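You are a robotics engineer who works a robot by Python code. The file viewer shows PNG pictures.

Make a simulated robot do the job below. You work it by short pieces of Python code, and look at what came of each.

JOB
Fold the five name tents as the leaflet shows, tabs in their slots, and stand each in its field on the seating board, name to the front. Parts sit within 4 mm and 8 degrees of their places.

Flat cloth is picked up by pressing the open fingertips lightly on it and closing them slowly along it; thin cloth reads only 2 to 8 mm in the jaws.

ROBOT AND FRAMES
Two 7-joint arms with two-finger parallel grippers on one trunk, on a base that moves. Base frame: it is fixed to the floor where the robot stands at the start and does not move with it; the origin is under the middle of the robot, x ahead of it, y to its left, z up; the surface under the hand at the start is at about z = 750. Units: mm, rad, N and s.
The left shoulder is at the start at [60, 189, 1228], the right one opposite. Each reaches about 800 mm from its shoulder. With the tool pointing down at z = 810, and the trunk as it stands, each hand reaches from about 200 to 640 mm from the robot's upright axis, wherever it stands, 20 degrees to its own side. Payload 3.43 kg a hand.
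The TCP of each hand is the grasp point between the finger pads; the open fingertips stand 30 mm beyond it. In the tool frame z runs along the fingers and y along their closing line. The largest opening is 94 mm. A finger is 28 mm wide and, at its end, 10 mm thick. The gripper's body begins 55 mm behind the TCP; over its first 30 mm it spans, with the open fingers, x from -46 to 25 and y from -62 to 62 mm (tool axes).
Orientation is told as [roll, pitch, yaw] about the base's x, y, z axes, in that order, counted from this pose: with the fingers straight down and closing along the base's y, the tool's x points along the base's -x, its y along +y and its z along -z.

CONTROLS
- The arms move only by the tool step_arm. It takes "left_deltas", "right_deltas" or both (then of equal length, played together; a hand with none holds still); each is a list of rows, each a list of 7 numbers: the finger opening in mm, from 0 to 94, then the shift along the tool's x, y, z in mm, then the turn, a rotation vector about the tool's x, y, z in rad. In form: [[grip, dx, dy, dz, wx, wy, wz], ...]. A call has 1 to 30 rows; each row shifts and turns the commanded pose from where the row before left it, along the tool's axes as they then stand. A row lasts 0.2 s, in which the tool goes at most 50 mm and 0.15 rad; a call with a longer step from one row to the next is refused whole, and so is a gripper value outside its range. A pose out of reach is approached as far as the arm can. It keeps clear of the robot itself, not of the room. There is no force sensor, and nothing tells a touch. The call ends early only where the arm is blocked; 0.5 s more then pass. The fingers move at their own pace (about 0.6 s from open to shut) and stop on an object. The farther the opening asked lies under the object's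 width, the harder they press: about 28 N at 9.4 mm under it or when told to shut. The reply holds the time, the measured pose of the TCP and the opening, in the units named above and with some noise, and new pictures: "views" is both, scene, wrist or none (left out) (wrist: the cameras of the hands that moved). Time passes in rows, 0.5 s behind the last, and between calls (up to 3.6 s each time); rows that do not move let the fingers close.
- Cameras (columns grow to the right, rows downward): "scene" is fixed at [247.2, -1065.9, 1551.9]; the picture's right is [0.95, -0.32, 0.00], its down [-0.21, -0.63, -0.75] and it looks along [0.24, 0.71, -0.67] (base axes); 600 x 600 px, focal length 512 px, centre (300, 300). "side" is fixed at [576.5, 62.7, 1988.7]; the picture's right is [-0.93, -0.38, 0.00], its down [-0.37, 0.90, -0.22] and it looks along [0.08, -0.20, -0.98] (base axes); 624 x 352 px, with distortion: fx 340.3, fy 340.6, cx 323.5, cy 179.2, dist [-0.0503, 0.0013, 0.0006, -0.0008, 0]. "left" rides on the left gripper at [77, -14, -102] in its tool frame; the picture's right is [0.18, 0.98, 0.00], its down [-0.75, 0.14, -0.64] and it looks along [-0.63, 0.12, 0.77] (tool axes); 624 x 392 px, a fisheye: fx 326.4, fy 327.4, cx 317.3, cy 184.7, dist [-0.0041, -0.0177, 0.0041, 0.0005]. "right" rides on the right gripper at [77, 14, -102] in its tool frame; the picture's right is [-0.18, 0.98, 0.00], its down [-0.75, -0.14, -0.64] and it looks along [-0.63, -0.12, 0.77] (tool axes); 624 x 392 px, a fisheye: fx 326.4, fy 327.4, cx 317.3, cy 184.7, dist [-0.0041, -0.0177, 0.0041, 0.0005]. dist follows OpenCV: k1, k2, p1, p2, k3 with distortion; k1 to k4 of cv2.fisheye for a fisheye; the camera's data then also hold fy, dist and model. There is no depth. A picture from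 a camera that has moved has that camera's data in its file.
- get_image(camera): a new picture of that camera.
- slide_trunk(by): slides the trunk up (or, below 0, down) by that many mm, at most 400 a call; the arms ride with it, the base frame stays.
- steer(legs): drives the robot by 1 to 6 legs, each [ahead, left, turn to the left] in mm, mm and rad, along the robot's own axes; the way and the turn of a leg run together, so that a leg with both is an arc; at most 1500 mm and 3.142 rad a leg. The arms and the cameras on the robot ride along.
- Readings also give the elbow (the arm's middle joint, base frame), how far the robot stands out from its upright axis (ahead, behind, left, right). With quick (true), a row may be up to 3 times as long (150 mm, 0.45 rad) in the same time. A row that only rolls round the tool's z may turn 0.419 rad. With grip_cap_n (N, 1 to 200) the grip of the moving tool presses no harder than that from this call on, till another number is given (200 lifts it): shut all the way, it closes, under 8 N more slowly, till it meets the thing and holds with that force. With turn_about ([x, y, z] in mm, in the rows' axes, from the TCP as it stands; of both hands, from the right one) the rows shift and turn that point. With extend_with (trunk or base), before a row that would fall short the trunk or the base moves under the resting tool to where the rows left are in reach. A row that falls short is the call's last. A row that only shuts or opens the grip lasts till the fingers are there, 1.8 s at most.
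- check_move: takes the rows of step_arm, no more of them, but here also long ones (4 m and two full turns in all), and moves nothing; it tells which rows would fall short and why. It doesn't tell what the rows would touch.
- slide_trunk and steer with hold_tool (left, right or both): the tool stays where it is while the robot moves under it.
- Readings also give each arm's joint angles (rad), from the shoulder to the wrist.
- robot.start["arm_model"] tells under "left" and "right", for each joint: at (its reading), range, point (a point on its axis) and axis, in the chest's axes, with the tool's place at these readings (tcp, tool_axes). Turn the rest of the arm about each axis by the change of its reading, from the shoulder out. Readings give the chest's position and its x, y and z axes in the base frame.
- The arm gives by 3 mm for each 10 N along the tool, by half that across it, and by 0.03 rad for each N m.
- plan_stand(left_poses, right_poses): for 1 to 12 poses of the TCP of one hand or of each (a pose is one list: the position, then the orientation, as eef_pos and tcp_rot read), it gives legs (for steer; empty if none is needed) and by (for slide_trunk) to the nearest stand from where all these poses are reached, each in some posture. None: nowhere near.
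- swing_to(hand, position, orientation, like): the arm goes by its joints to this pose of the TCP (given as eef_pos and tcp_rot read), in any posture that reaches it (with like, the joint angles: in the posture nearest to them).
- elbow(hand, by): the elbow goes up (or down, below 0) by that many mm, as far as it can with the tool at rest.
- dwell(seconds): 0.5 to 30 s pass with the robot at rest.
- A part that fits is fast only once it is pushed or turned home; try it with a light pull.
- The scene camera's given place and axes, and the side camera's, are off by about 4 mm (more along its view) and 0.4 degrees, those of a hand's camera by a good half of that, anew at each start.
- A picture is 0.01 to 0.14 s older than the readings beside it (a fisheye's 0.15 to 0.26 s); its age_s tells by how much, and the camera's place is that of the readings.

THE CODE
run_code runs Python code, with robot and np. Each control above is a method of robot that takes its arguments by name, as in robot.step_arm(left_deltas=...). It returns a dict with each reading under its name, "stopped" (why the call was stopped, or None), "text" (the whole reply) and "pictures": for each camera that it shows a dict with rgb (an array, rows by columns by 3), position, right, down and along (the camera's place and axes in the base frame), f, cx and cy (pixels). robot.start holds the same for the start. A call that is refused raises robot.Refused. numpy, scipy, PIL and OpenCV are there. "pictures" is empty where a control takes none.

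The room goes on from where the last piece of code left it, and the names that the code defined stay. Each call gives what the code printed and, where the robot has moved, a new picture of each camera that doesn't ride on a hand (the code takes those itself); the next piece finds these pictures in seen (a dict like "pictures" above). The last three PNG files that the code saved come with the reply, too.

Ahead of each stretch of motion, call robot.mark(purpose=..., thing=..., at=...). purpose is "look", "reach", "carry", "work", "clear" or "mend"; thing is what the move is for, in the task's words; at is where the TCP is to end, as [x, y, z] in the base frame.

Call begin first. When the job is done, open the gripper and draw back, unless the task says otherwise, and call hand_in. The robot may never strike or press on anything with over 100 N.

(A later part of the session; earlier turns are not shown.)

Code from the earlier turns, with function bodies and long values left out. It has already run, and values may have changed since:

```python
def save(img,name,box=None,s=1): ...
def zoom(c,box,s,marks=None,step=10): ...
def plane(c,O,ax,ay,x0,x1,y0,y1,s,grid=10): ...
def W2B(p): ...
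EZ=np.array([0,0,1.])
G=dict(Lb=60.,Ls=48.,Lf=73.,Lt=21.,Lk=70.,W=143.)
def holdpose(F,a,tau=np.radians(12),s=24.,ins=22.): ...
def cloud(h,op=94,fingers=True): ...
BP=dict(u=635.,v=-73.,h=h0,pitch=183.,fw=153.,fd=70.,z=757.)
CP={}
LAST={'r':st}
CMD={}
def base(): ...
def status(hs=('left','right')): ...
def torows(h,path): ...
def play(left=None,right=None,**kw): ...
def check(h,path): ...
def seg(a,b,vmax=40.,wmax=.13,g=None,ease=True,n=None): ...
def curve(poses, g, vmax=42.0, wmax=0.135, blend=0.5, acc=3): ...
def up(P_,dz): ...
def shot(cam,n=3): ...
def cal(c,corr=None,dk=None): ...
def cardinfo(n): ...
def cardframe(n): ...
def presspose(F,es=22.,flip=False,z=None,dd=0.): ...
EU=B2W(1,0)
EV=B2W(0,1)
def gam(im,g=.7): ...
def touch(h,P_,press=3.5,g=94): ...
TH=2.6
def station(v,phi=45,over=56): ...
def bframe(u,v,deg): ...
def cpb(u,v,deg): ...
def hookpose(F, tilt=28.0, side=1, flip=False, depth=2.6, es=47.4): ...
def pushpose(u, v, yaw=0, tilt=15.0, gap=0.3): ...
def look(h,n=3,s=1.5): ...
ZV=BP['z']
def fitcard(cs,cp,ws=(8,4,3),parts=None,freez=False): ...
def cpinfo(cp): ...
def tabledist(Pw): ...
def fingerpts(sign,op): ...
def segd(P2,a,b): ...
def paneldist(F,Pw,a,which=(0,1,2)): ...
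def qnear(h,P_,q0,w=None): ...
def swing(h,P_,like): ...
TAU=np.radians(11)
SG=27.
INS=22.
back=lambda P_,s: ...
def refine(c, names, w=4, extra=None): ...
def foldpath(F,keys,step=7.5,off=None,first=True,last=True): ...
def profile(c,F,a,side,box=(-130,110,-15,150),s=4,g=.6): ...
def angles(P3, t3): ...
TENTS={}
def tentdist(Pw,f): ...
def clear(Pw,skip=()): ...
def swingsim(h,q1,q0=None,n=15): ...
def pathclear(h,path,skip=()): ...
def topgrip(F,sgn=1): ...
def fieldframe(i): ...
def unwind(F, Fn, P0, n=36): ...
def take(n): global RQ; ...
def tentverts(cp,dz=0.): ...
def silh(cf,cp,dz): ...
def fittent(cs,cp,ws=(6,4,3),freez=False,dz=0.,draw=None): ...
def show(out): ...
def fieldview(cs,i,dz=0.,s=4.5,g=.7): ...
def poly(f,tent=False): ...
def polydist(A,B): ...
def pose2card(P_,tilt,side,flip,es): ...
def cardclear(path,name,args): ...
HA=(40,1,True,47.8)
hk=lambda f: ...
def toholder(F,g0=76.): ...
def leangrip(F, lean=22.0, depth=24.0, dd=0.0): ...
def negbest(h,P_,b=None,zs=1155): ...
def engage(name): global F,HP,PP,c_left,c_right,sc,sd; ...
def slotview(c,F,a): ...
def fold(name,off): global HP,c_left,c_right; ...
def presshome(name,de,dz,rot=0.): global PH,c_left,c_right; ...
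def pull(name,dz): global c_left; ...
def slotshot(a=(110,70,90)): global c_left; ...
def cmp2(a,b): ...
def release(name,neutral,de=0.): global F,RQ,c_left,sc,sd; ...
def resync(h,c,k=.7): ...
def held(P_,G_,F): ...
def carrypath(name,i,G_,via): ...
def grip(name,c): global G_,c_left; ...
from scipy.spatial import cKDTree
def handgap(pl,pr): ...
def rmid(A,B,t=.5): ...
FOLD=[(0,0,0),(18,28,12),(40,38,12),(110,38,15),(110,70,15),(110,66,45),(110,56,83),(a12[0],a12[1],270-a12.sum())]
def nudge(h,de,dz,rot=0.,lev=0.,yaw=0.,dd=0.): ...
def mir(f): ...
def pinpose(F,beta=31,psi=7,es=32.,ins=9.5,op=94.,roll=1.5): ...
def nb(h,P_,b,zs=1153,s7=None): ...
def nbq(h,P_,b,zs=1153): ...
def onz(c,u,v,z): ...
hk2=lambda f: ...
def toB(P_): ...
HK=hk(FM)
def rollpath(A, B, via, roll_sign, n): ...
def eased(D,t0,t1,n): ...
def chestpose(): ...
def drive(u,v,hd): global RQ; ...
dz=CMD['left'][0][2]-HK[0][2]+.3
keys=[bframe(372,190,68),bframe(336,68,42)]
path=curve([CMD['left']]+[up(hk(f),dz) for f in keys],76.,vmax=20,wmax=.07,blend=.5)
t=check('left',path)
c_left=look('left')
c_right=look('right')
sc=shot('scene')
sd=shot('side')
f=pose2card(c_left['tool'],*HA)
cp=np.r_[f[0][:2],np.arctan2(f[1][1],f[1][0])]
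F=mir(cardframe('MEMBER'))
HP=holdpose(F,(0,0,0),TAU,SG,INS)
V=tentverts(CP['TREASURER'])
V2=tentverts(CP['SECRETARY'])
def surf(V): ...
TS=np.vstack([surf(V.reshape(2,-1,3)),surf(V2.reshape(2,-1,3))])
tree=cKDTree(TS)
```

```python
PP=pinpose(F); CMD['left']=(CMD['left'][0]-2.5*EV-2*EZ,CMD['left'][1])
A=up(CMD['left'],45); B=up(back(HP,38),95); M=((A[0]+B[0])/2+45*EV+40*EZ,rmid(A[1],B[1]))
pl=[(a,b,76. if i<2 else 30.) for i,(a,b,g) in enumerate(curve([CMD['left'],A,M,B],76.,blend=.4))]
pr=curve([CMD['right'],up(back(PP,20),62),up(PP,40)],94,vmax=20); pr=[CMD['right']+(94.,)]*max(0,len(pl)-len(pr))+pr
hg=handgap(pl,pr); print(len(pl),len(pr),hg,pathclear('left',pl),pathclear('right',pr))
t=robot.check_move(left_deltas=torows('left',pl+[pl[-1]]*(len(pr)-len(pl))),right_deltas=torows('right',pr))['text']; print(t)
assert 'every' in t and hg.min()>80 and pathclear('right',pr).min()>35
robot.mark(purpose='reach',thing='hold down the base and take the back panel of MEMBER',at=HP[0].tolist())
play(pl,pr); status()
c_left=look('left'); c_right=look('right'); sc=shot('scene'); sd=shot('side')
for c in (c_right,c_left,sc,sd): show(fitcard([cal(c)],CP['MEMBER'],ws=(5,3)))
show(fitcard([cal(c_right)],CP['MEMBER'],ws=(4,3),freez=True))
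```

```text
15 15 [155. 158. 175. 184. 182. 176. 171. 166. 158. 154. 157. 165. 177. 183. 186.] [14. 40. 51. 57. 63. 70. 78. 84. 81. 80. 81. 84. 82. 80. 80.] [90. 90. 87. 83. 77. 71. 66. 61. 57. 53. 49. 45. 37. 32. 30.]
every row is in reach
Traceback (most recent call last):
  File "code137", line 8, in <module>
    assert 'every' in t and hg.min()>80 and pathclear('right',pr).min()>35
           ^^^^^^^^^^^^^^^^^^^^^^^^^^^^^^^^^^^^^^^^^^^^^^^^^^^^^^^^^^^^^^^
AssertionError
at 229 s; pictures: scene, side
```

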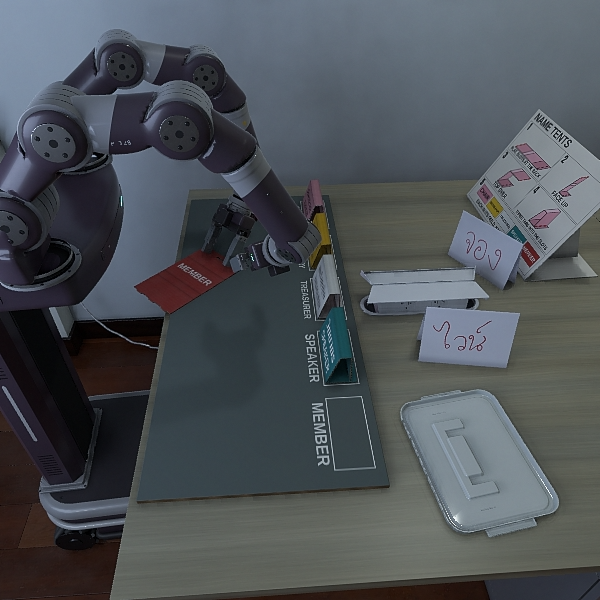

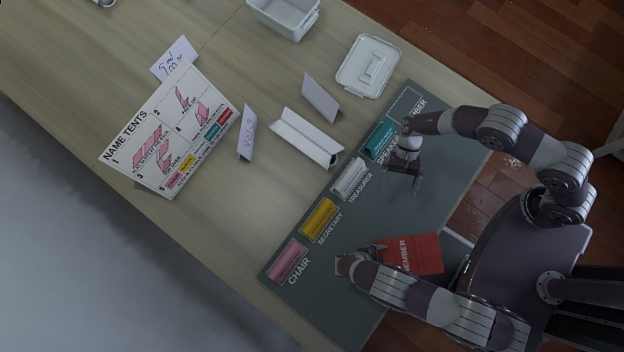

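```python
TS=np.vstack([surf(tentverts(np.r_[f[0][:2],BP['h']]).reshape(2,-1,3)) for f in TENTS.values()]); tree=cKDTree(TS)
tc=lambda h,path:np.round([tree.query(cloud(h,g)@R.T+p)[0].min() for p,R,g in path])
print(tc('right',pr)); assert tc('right',pr).min()>40
robot.mark(purpose='reach',thing='hold down the base and take the back panel of MEMBER',at=HP[0].tolist())
play(pl,pr); status()
c_left=look('left'); c_right=look('right'); sc=shot('scene'); sd=shot('side')
for c in (c_right,c_left,sc,sd): show(fitcard([cal(c)],CP['MEMBER'],ws=(5,3)))
show(fitcard([cal(c_right)],CP['MEMBER'],ws=(4,3),freez=True))
```

```text
[104. 104. 102.  99.  94.  89.  85.  82.  78.  74.  70.  65.  58.  56.  56.]
left uvz [179.   67.  853.4] dev [ 0.7 -3.8 -2.9] rot dev [-3. -3.  8.] w 30.1 q [ 1.76  0.94  1.33  1.32 -2.77 -1.14 -1.74]
right uvz [457.5  61.8 830.1] dev [ 0.2  2.  -1.3] rot dev [-8. -0.  4.] w 94.0 q [-0.35  1.24  0.44  0.89 -2.06 -1.23 -2.57]
t 232.4 base [ 53. -91.] 3.8 chest z 1147.7
left tool-cmd [ 1. -3. -3.] [-3. -3.  8.]
right tool-cmd [-0.3  2.1 -1.5] [-9. -0.  4.]
([337.6, 65.8], 43.9) (9, 1.4, 0.0)
([341.1, 60.9], 44.0) (3, 0.1, 0.0)
([338.8, 65.3], 44.6) (11, 0.62, 0.0)
([339.0, 64.8], 44.0) (7, 0.23, 0.0)
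([336.3, 65.7], 44.0) (9, 1.43, -1.48)
at 232 s; pictures: scene, side, left.png, right.png
```

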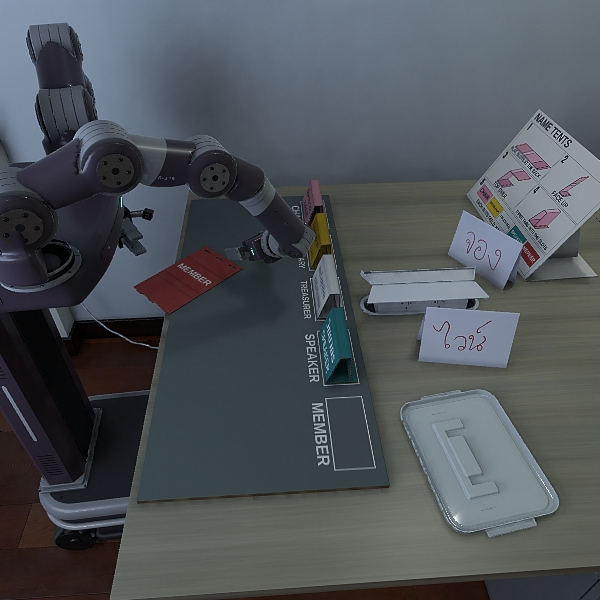

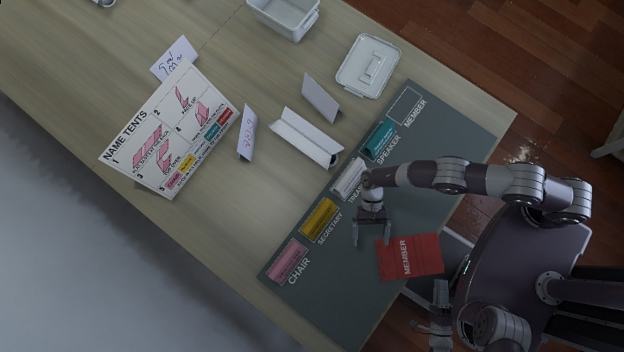

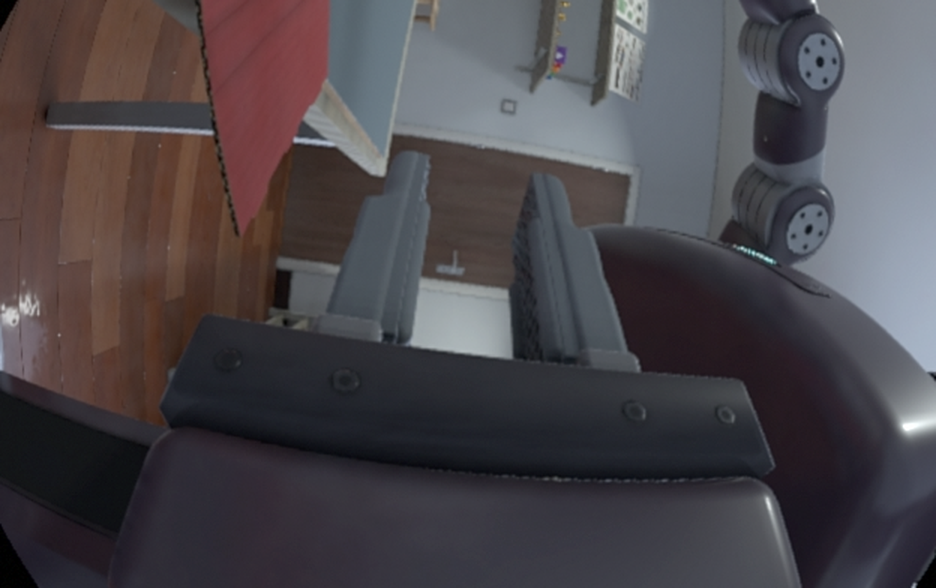

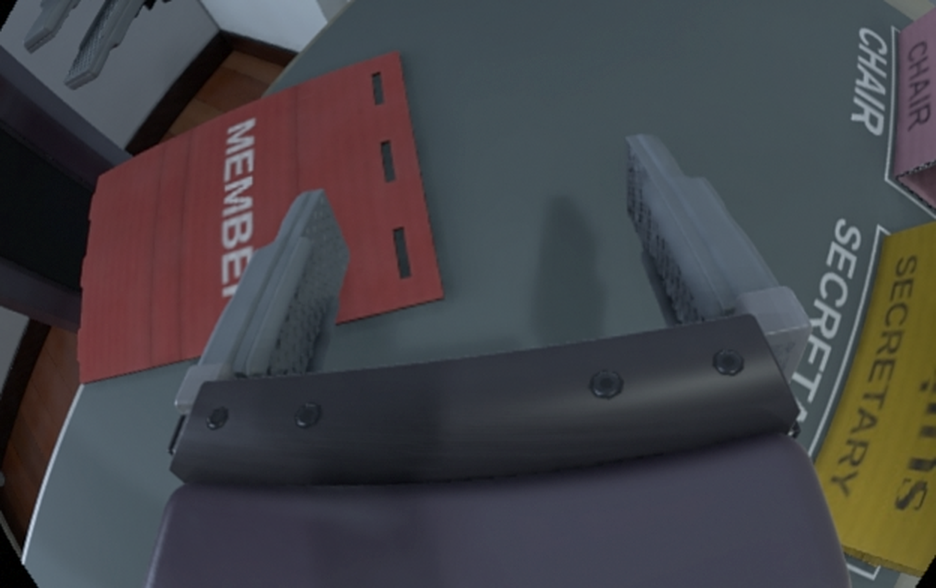

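```python
CP['MEMBER']=cpb(338.8,65.2,44.2); F=mir(cardframe('MEMBER')); HP=holdpose(F,(0,0,0),TAU,SG,INS); PP=pinpose(F)
resync('left',c_left,.9); CMD['right']=(CMD['right'][0]+.8*EU+1.3*EV-.6*EZ,CMD['right'][1])
pr=curve([CMD['right'],up(PP,4)],94,vmax=25)+seg(up(PP,4),up(PP,-3),vmax=2.5,g=94,ease=False)
pl=curve([CMD['left'],back(HP,38),HP],30,vmax=26,blend=.35); pl=[(p,R,g if i<len(pl)-2 else 18.) for i,(p,R,g) in enumerate(pl)]
tr=np.array([[(p-HP[0])@HP[1][:,2],(p-HP[0])[2]] for p,R,g in pl]); print(np.round(tr).tolist()); assert not ((tr[:,0]>-28)&(tr[:,1]>7)).any()
t=check('left',pl); print(t,tc('right',pr).min(),pathclear('left',pl)); assert 'every' in t
robot.mark(purpose='reach',thing='hold down the base and take the back panel of MEMBER',at=HP[0].tolist())
play(pl,pr); status()
c_right=look('right'); c_left=look('left',s=0); sc=shot('scene'); sd=shot('side')
for c in (c_right,sc,sd): show(fitcard([cal(c)],CP['MEMBER'],ws=(4,3)))
C1,e,d=F
a=plane(cal(c_left),C1-d*G['W']/2,e,EZ,-175,-55,-20,20,10,5); b=plane(cal(c_right),C1+EZ*(ZV+TH-C1[2]),e,d,-170,70,-85,85,5)
save(gam(np.vstack([a,b]),.6),'a.png')
```

```text
[[-35.0, 84.0], [-36.0, 67.0], [-36.0, 42.0], [-37.0, 18.0], [-25.0, 0.0], [-8.0, -0.0], [0.0, 0.0]]
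every row is in reach 42.0 [71. 58. 44. 41. 34. 25. 21.]
left uvz [197.6  42.3 762.1] dev [-1.3  2.6  0.8] rot dev [-1.  3. -4.] w 18.5 q [ 1.62  1.39  1.24  0.98 -2.63 -1.15 -1.79]
right uvz [456.2  59.8 791.5] dev [-1.   0.7  3.1] rot dev [-11.  10.   1.] w 94.0 q [-0.35  1.39  0.4   0.78 -2.06 -1.23 -2.57]
t 234.3 base [ 53. -91.] 3.8 chest z 1146.4
right tool-cmd [-1.2 -0.   2.3] [-11.  12.   1.]
left tool-cmd [-0.5  2.2  0.8] [-1.  2. -2.]
([337.4, 65.4], 43.6) (9, 1.73, 0.0)
([339.0, 64.8], 44.4) (10, 0.67, 0.0)
([339.0, 64.8], 43.9) (6, 0.26, 0.0)
at 234 s; pictures: scene, side, right.png, a.png
```

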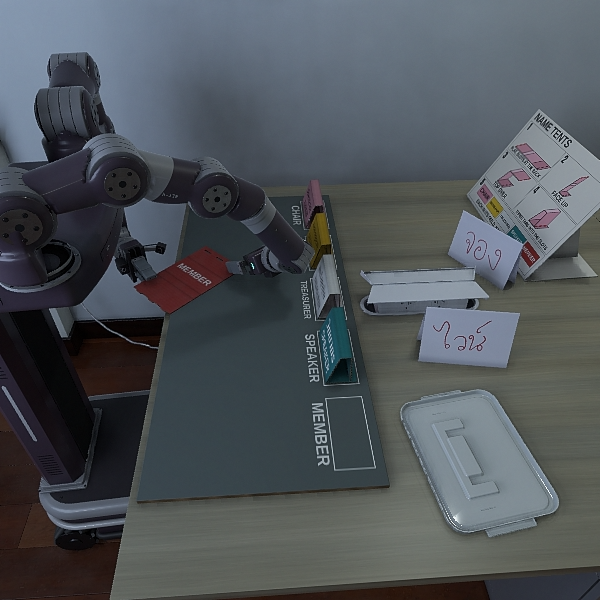

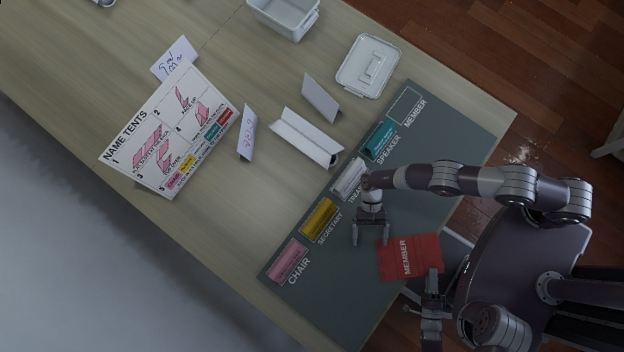

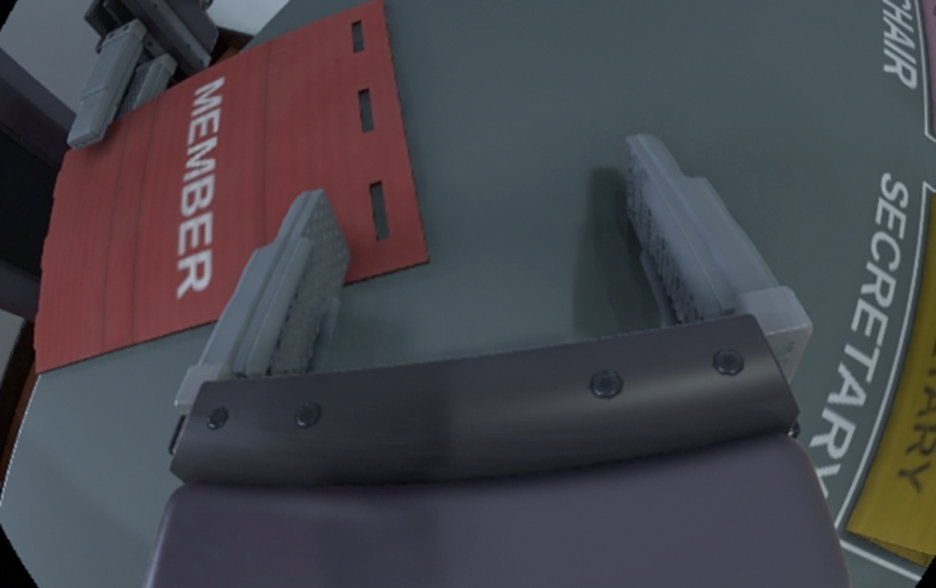

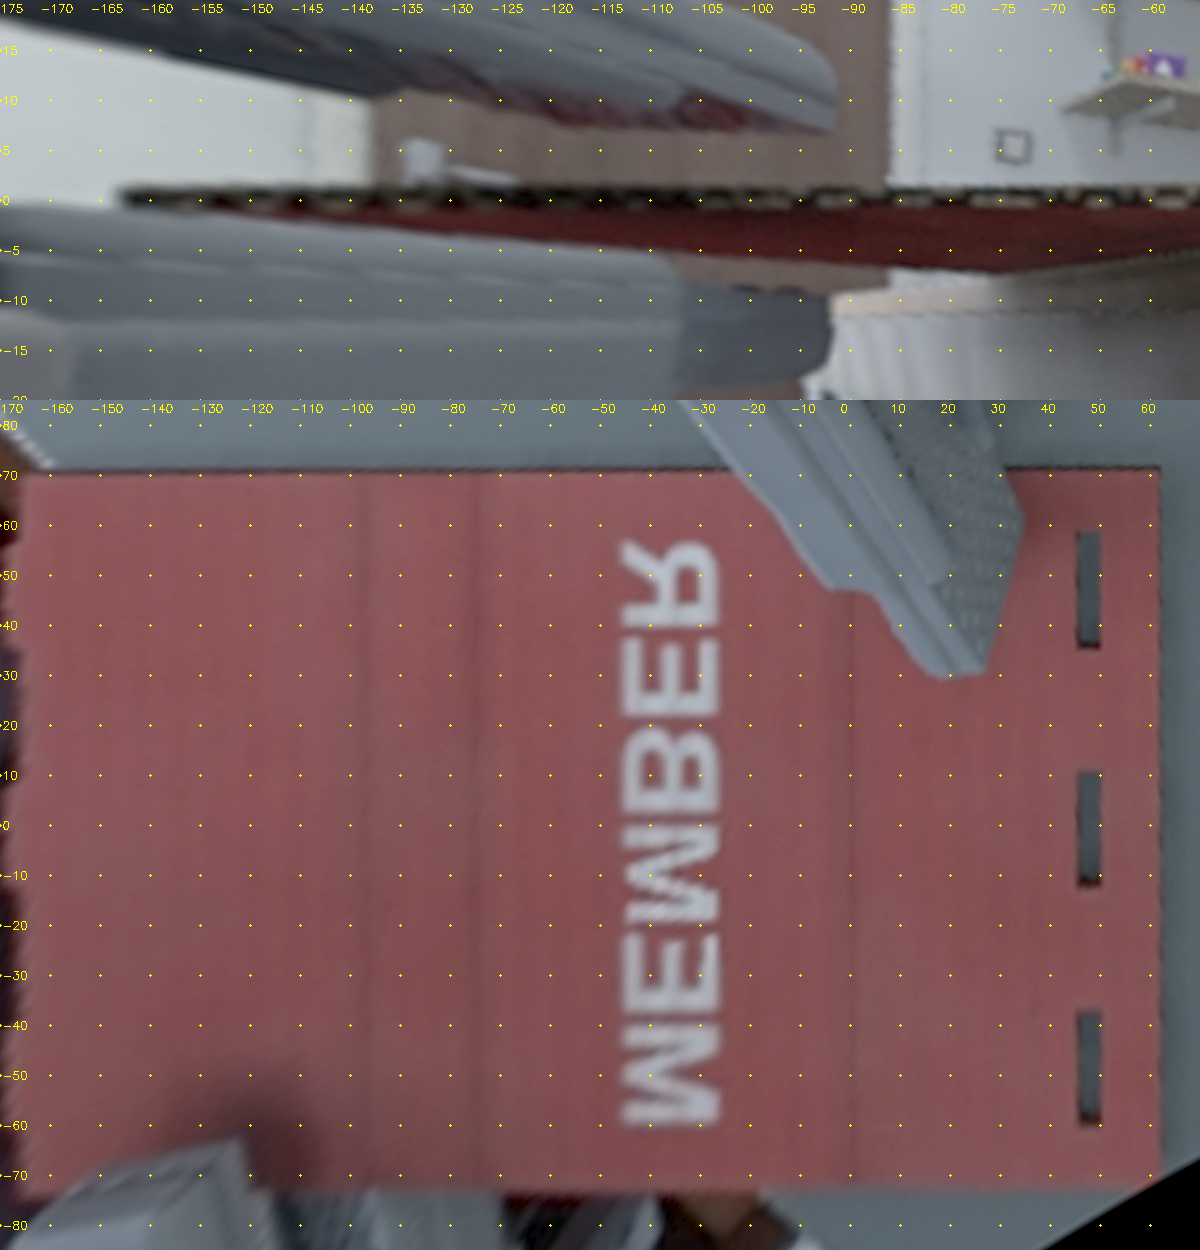

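```python
def slotviewm(c,F,a):
    cl=cal(c); C1,e,d=F
    cm=dict(c); cm['rgb']=np.ascontiguousarray(c['rgb'][:,::-1])
    i1=gam(zoom(cm,(329,0,429,190),5),.6); i2=gam(plane(cl,C1+EZ*(ZV+TH-C1[2]),-e,-d,-70,-25,-80,80,5.94,5),.6)
    i3=profile(c,F,a,1,(-10,75,-8,87),10)
    return gam(np.hstack([i1[:949],i2[:949],i3[:949]]),.85)
CMD['left']=(CMD['left'][0]-.8*EU+2.0*EV+.9*EZ,CMD['left'][1])
path=foldpath(F,FOLD); t=check('left',[HP+(0,)]+path[1::2]+[path[-1]]); print(len(path),t,handgap(path,[CMD['right']+(94.,)]).min()); assert 'every row' in t
robot.mark(purpose='work',thing='fold MEMBER: face up, top over, tabs to the slots',at=path[-1][0].tolist())
play(left=[HP+(8.,),HP+(0.,)]); status(['left']); assert LAST['r']['left_width']<4
play(left=path[:21])
if not LAST['r'].get('stopped'): play(left=path[21:])
status(); c_right=look('right',4); c_left=look('left')
save(slotviewm(c_right,F,FOLD[-1]),'a.png')
```

```text
39 every row is in reach 101.0
left uvz [198.7  40.2 761.6] dev [-0.2  0.5  0.3] rot dev [-1.  3. -2.] w 1.8 q [ 1.62  1.4   1.24  0.98 -2.63 -1.15 -1.79]
t 234.7 base [ 53. -91.] 3.8 chest z 1146.4
left uvz [317.5 155.5 817.3] dev [-0.1  0.5 -0. ] rot dev [ 5.  3. -5.] w 1.8 q [ 1.13  1.28  0.55  1.75 -1.88 -1.21  2.71]
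right uvz [456.5  59.7 791.5] dev [-0.6  0.6  3.1] rot dev [-13.  11.   2.] w 94.0 q [-0.35  1.39  0.4   0.78 -2.06 -1.23 -2.57]
t 243.4 base [ 53. -91.] 3.8 chest z 1146.7
right tool-cmd [-0.8 -0.2  2.3] [-12.  13.   2.]
left tool-cmd [ 0.9  0.2 -0.6] [ 4.  3. -6.]
at 243 s; pictures: scene, side, right.png, left.png, a.png
```

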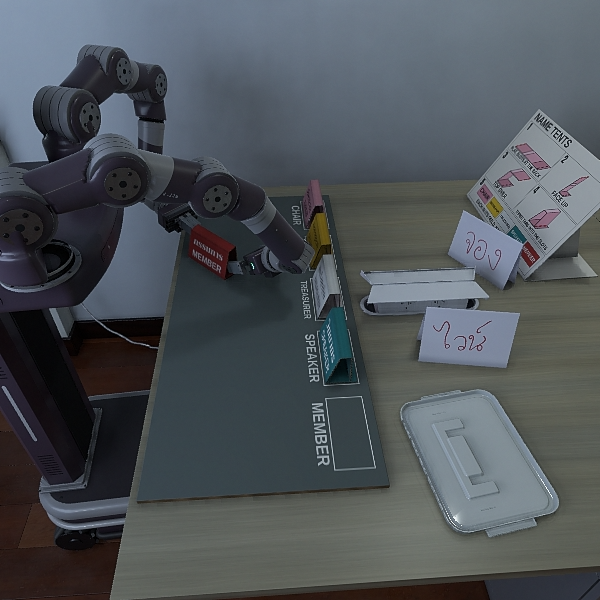

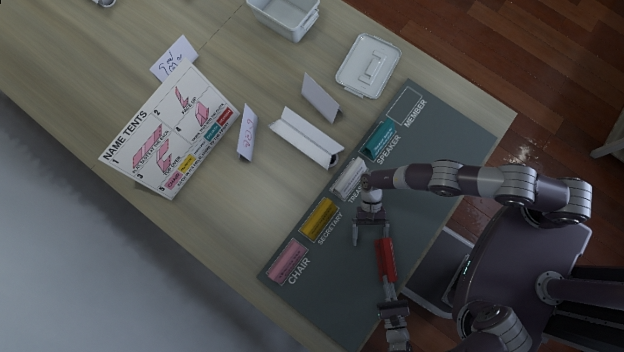

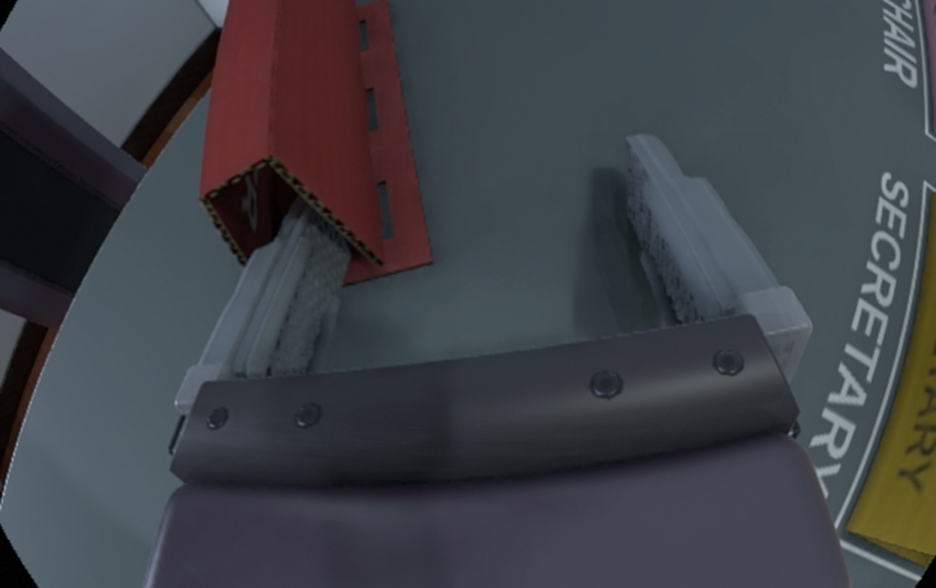

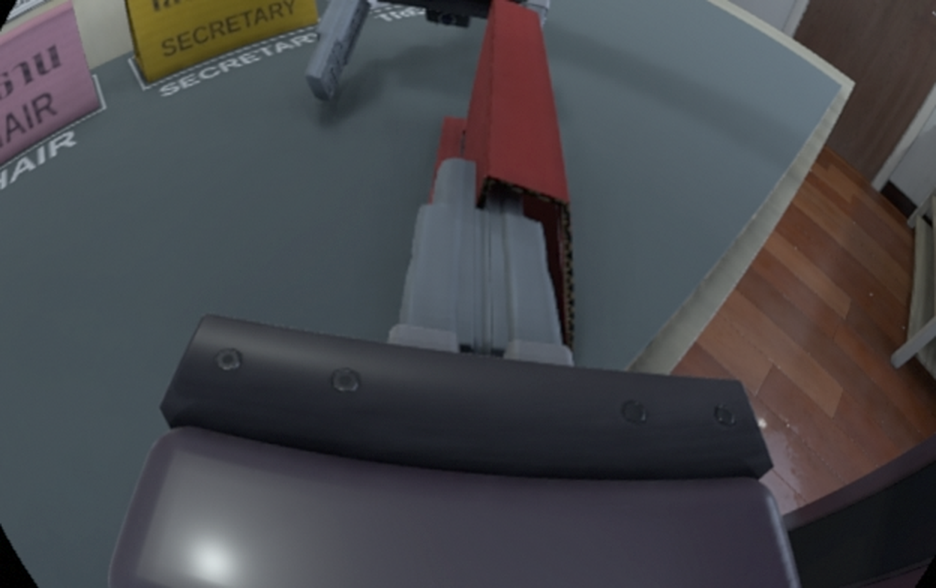

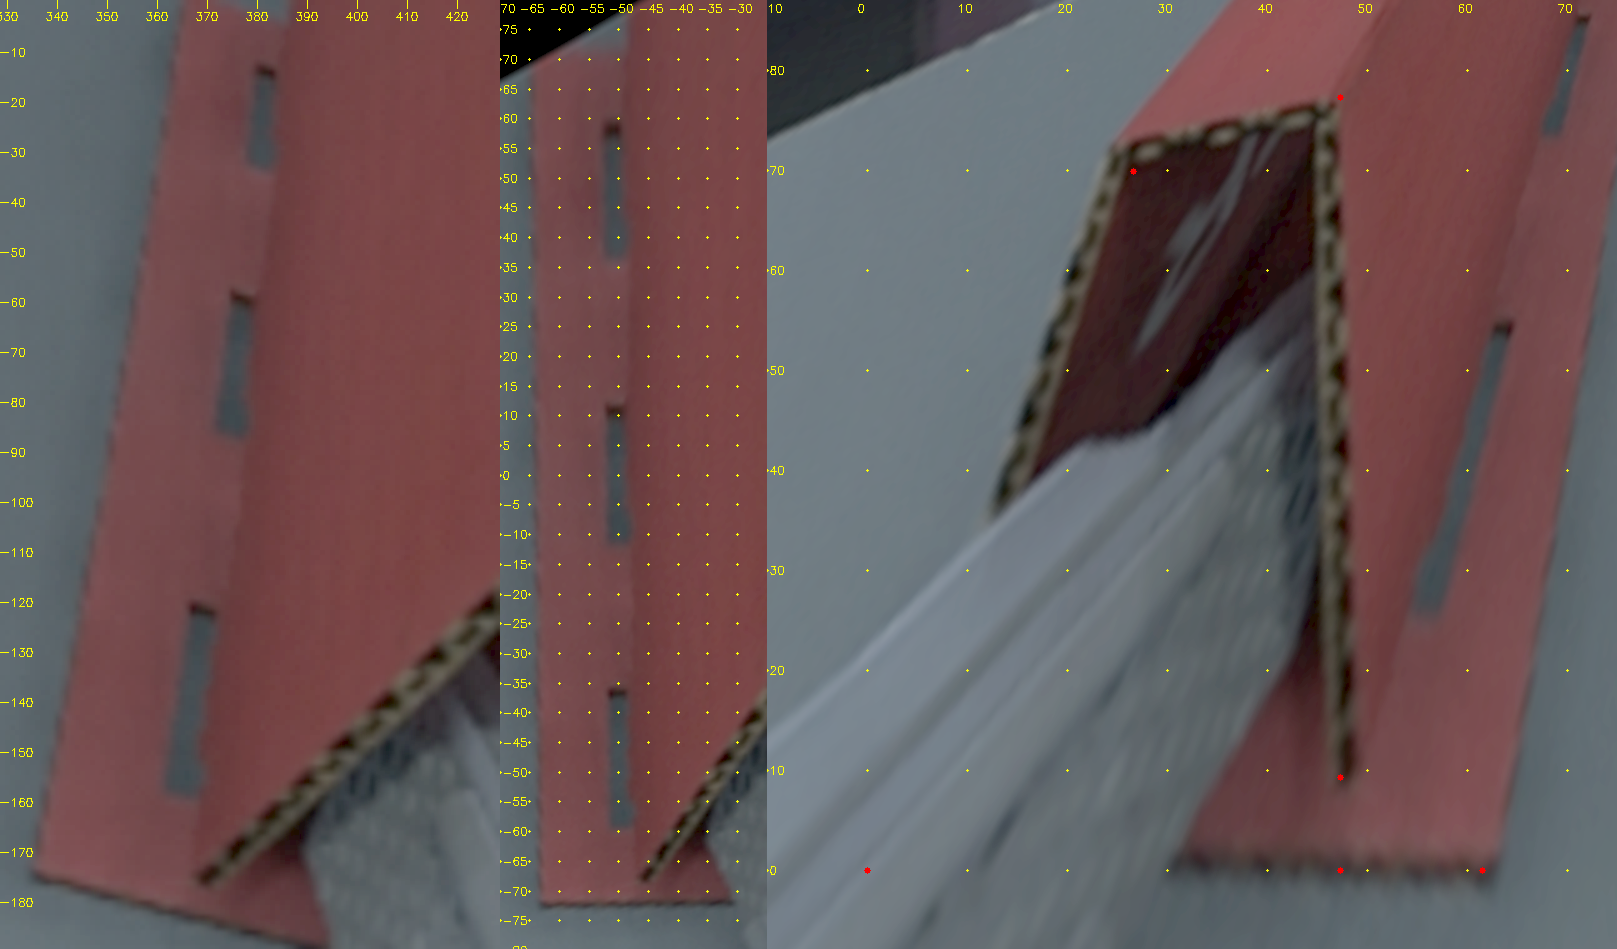

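```python
F0=F; F=(F0[0]+1.6*F0[1],F0[1],F0[2])
Pn=nudge('left',0.5,-2.8)
robot.mark(purpose='work',thing='tabs of MEMBER into the slots',at=up(Pn,-8)[0].tolist())
play(left=seg(CMD['left'],Pn,n=2,g=0.,ease=False)); status()
c_right=look('right',4,s=0); save(slotviewm(c_right,F,(110,60,100)),'a.png')
```

```text
left uvz [317.2 154.  814.8] dev [-0.7 -1.4  0.3] rot dev [ 4.  1. -7.] w 1.8 q [ 1.13  1.29  0.55  1.74 -1.88 -1.22  2.71]
right uvz [456.4  59.9 791.4] dev [-0.8  0.7  3. ] rot dev [-11.  12.   2.] w 94.0 q [-0.35  1.39  0.4   0.78 -2.06 -1.23 -2.57]
t 244.1 base [ 53. -91.] 3.8 chest z 1146.7
right tool-cmd [-1.   0.   2.2] [-11.  13.   2.]
at 244 s; pictures: scene, side, a.png
```

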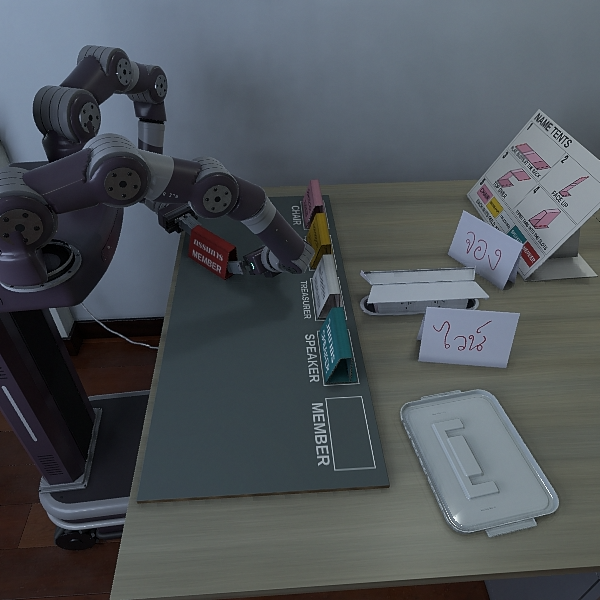

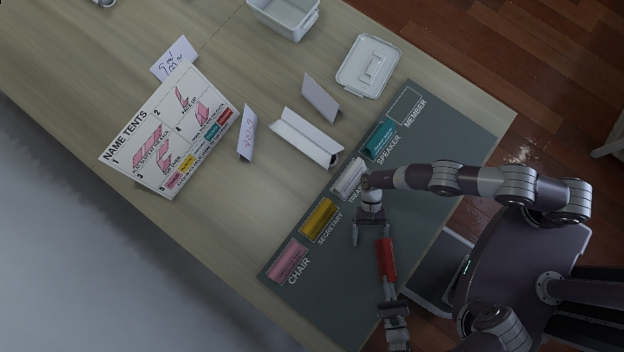

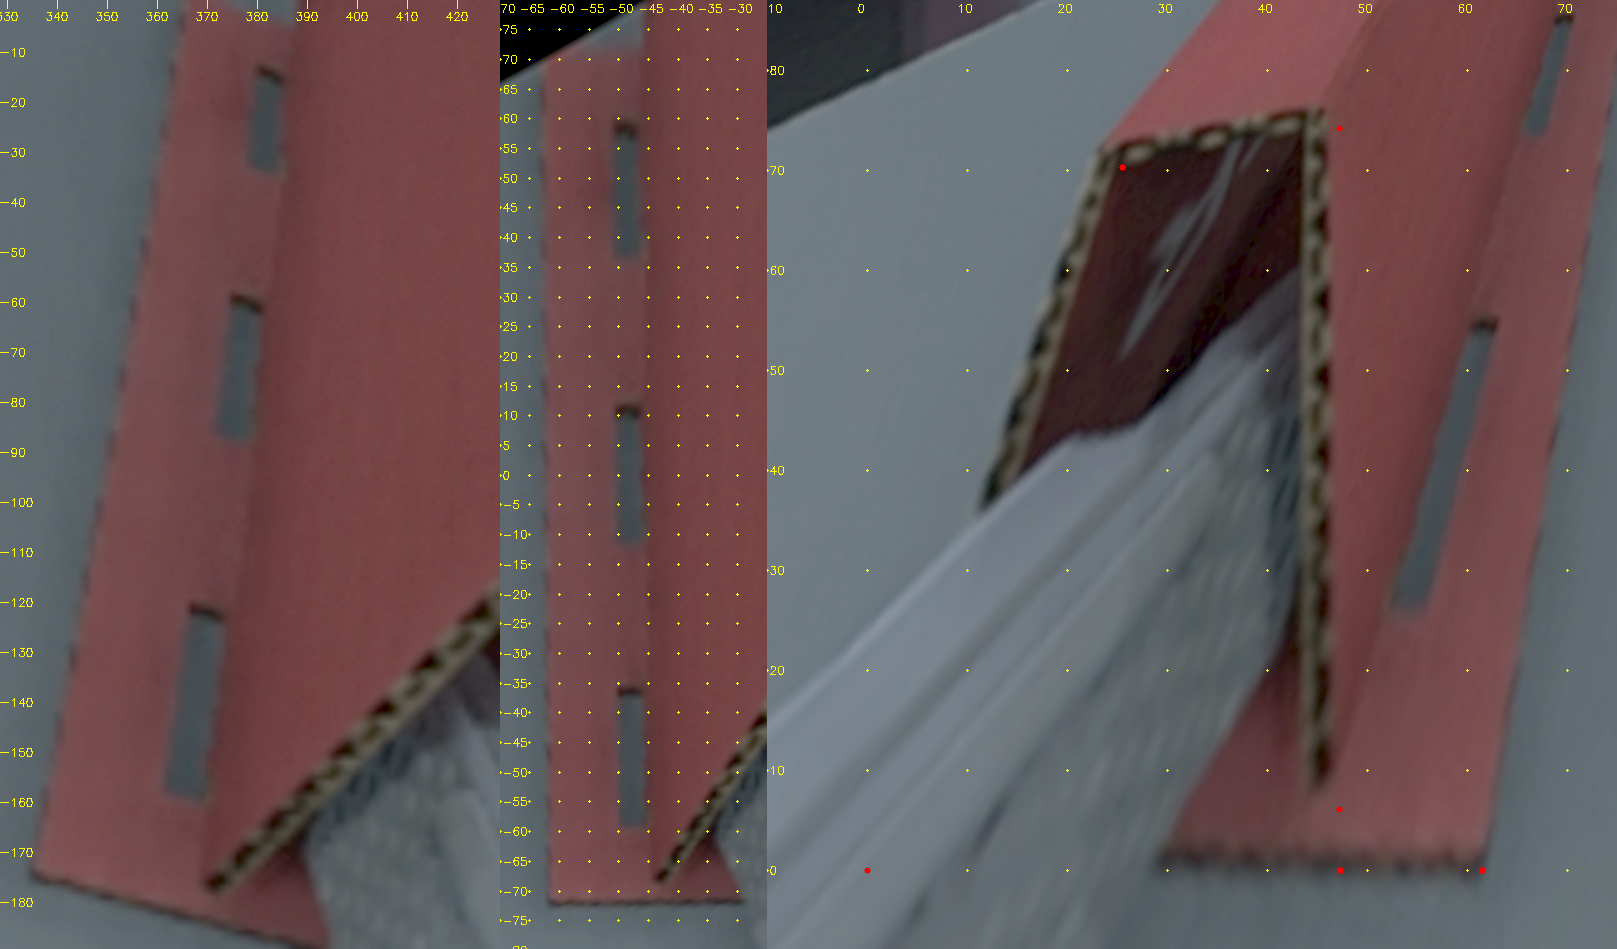

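```python
Pn=nudge('left',1.6,-.4,rot=-.4)
play(left=seg(CMD['left'],Pn,n=2,g=0.,ease=False)); status(['left'])
c_right=look('right',4,s=0); save(slotviewm(c_right,F,(110,60,100)),'a.png')
```

```text
left uvz [318.1 155.2 812.7] dev [-0.7 -1.1 -1.4] rot dev [ 4. -1.  2.] w 1.8 q [ 1.13  1.3   0.55  1.74 -1.87 -1.22  2.7 ]
t 244.9 base [ 53. -91.] 3.8 chest z 1147.3
right tool-cmd [-1.  -0.   2.3] [-11.  13.   2.]
at 245 s; pictures: scene, side, a.png
```

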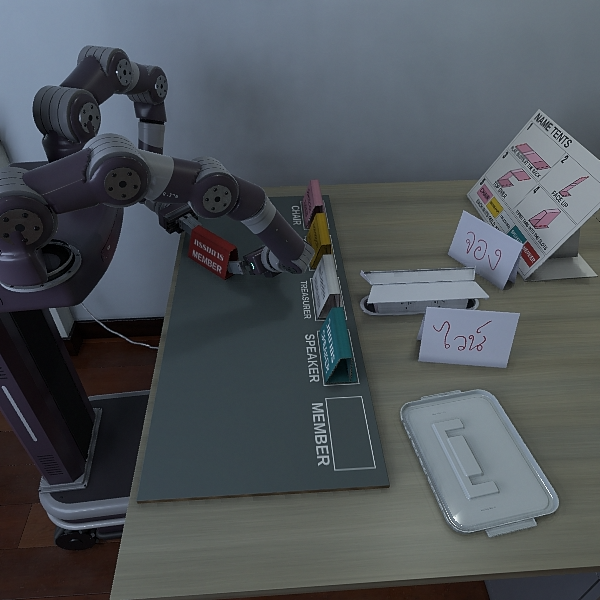

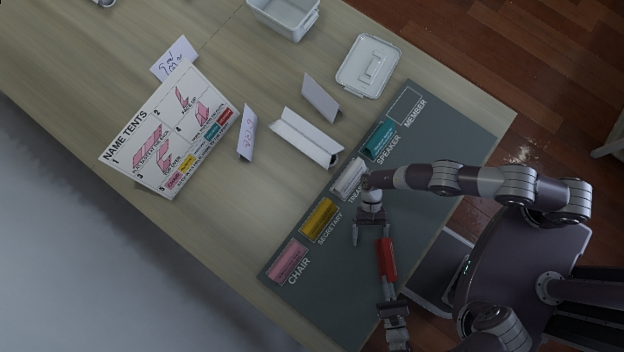

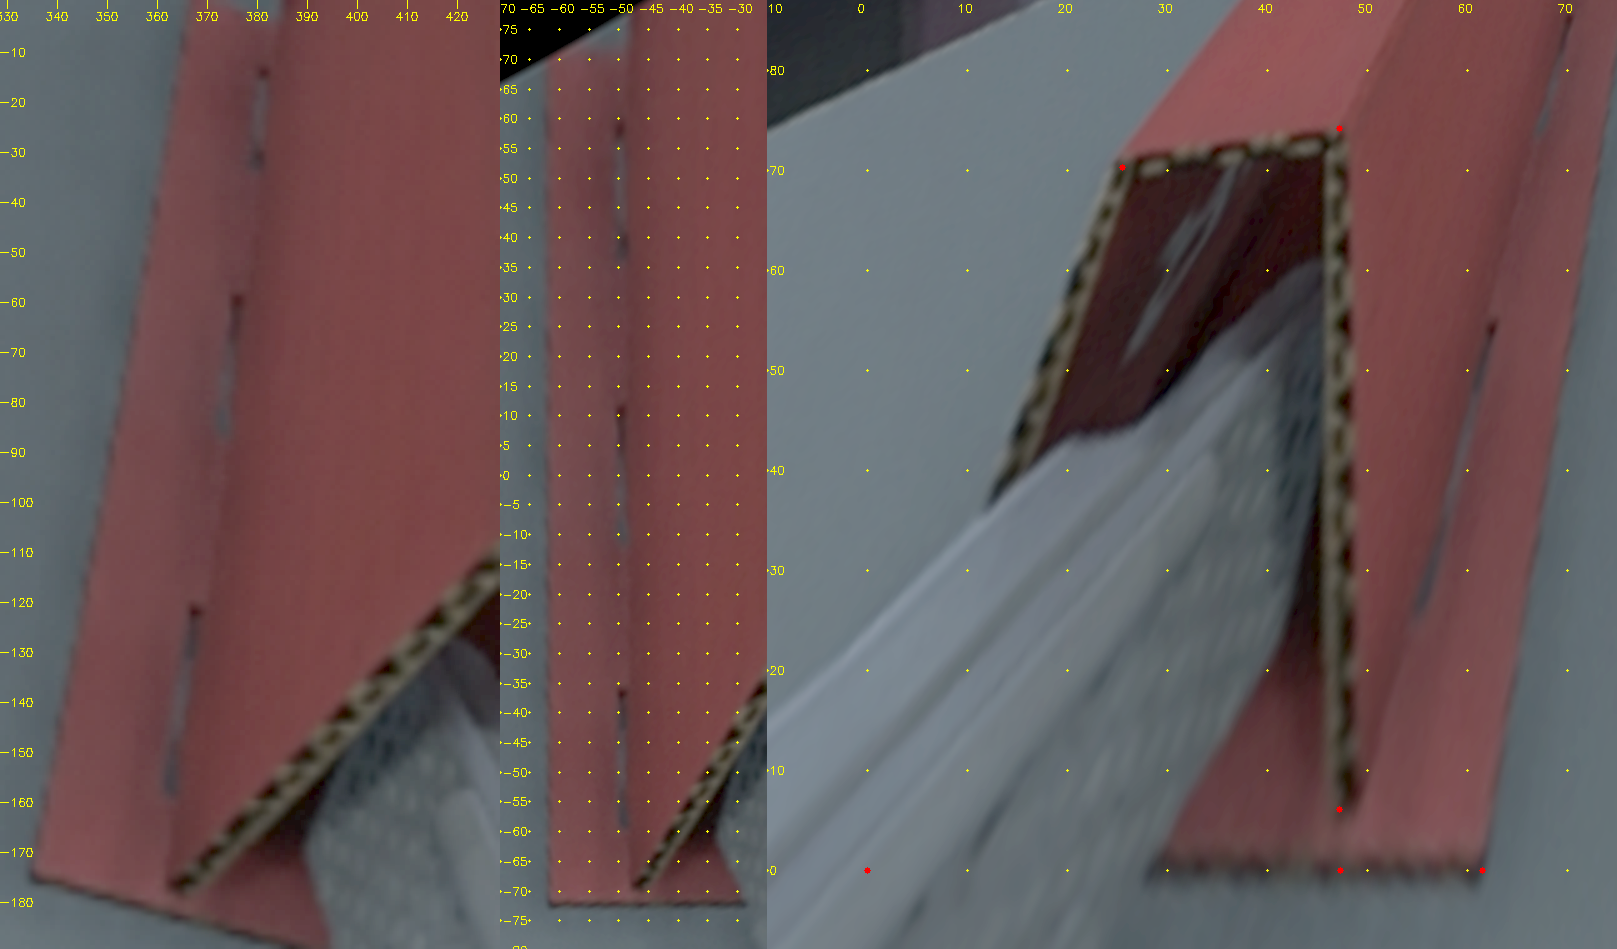

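```python
Pa=nudge('left',-.1,0); PH=up(Pa,-7.5)
robot.mark(purpose='work',thing='press the three tabs of MEMBER into the slots',at=PH[0].tolist())
play(left=[up(Pa,-.5)+(0.,)]+seg(up(Pa,-.5),PH,n=3,g=0.,ease=False)); status()
c_right=look('right',4,s=0); c_home=c_right; save(slotviewm(c_right,F,(110,70,90)),'a.png')
```

```text
left uvz [319.6 157.  810.8] dev [0.9 0.8 4.2] rot dev [-6.  6.  7.] w 1.8 q [ 1.12  1.31  0.55  1.72 -1.87 -1.22  2.72]
right uvz [456.6  59.8 791.5] dev [-0.6  0.7  3.1] rot dev [-11.  12.   2.] w 93.9 q [-0.35  1.39  0.4   0.78 -2.06 -1.23 -2.57]
t 246.1 base [ 53. -91.] 3.8 chest z 1147.6
right tool-cmd [-0.8 -0.   2.3] [-11.  13.   1.]
at 246 s; pictures: scene, side, a.png
```

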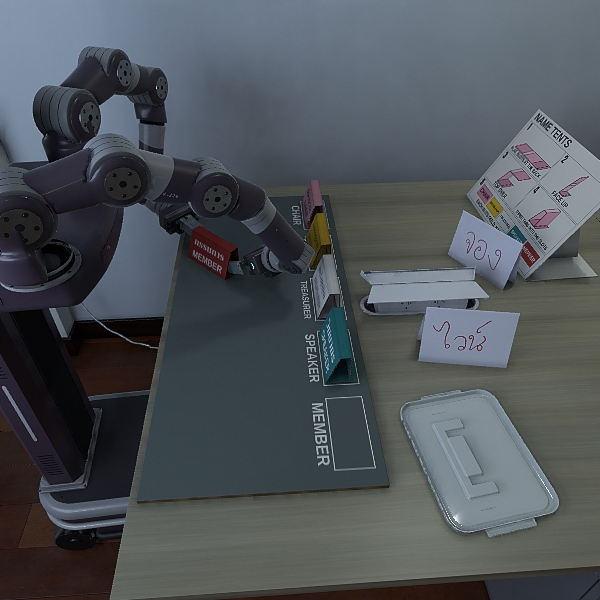

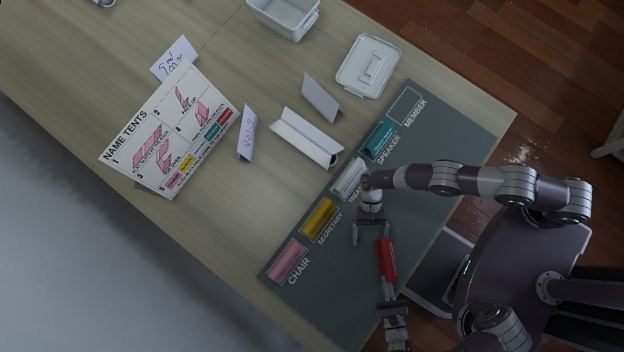

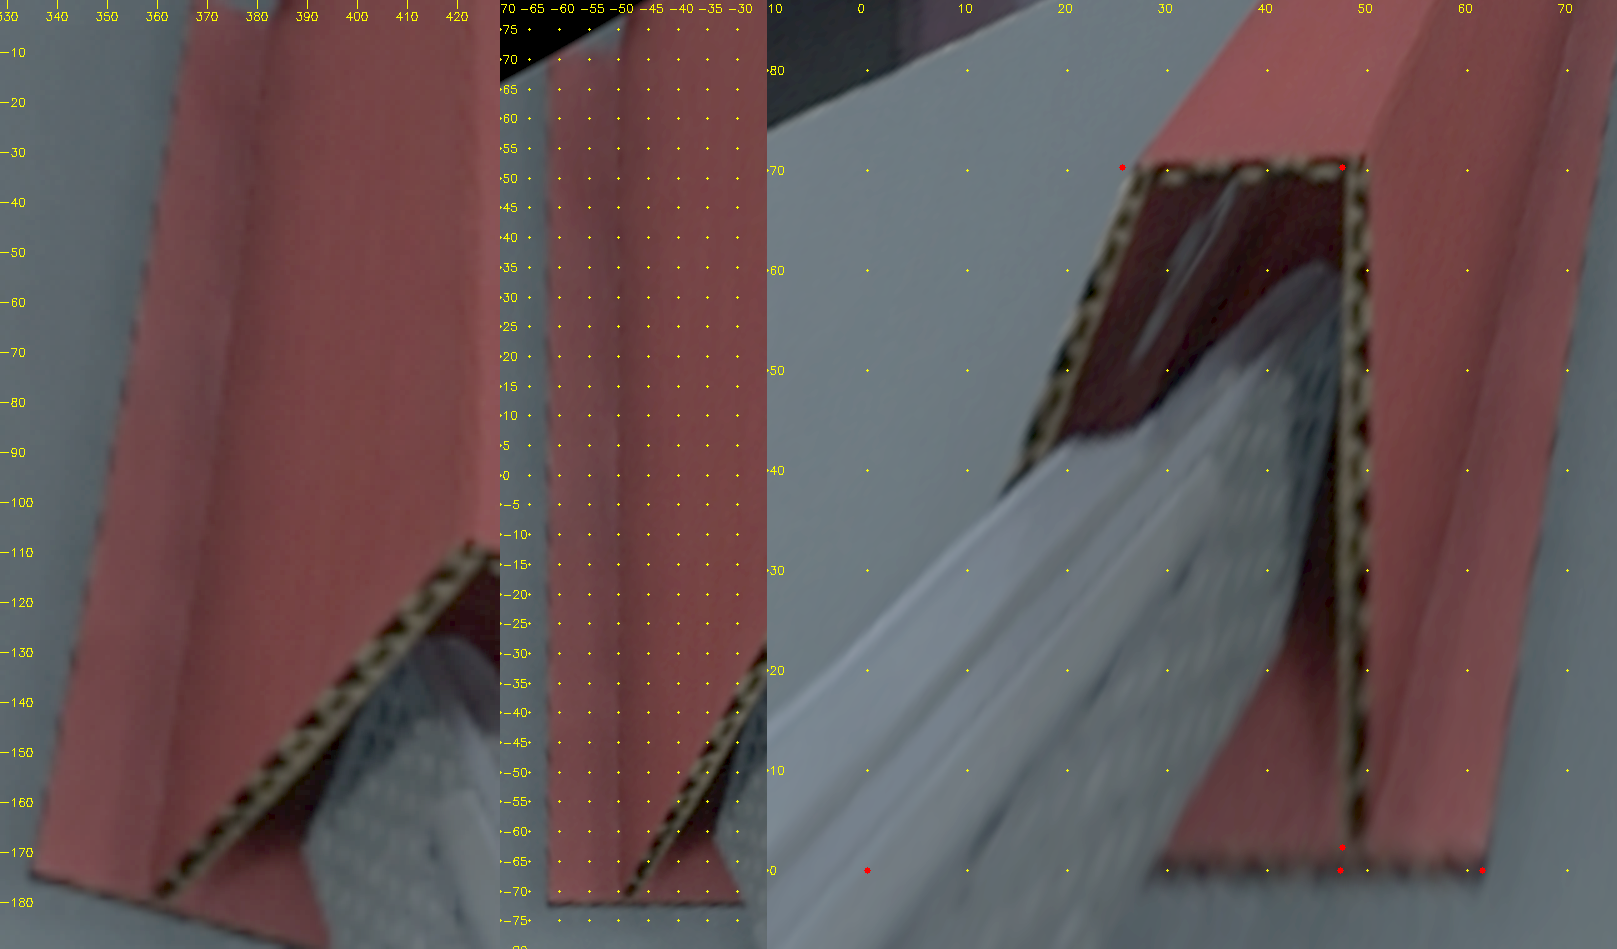

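```python
robot.mark(purpose='work',thing='light pull on the tabs of MEMBER',at=up(PH,7.6)[0].tolist())
play(left=seg(PH,up(PH,7.6),n=3,g=0.,ease=False)); status()
c_right=look('right',4,s=0); save(slotviewm(c_right,F,(110,70,90)),'a.png')
save(np.hstack([gam(zoom(c,(130,0,300,195),4.5,step=20),.55) for c in (c_home,c_right)]),'b.png')
```

```text
left uvz [318.8 154.3 813.6] dev [ 0.  -1.9 -0.6] rot dev [13.  6.  7.] w 1.8 q [ 1.13  1.29  0.56  1.74 -1.86 -1.21  2.69]
right uvz [456.6  59.6 791.6] dev [-0.5  0.5  3.2] rot dev [-10.  13.  -0.] w 93.9 q [-0.35  1.39  0.4   0.78 -2.06 -1.23 -2.57]
t 247.0 base [ 53. -91.] 3.8 chest z 1147.1
right tool-cmd [-0.7 -0.2  2.9] [-11.  14.  -1.]
at 247 s; pictures: scene, side, a.png, b.png
```

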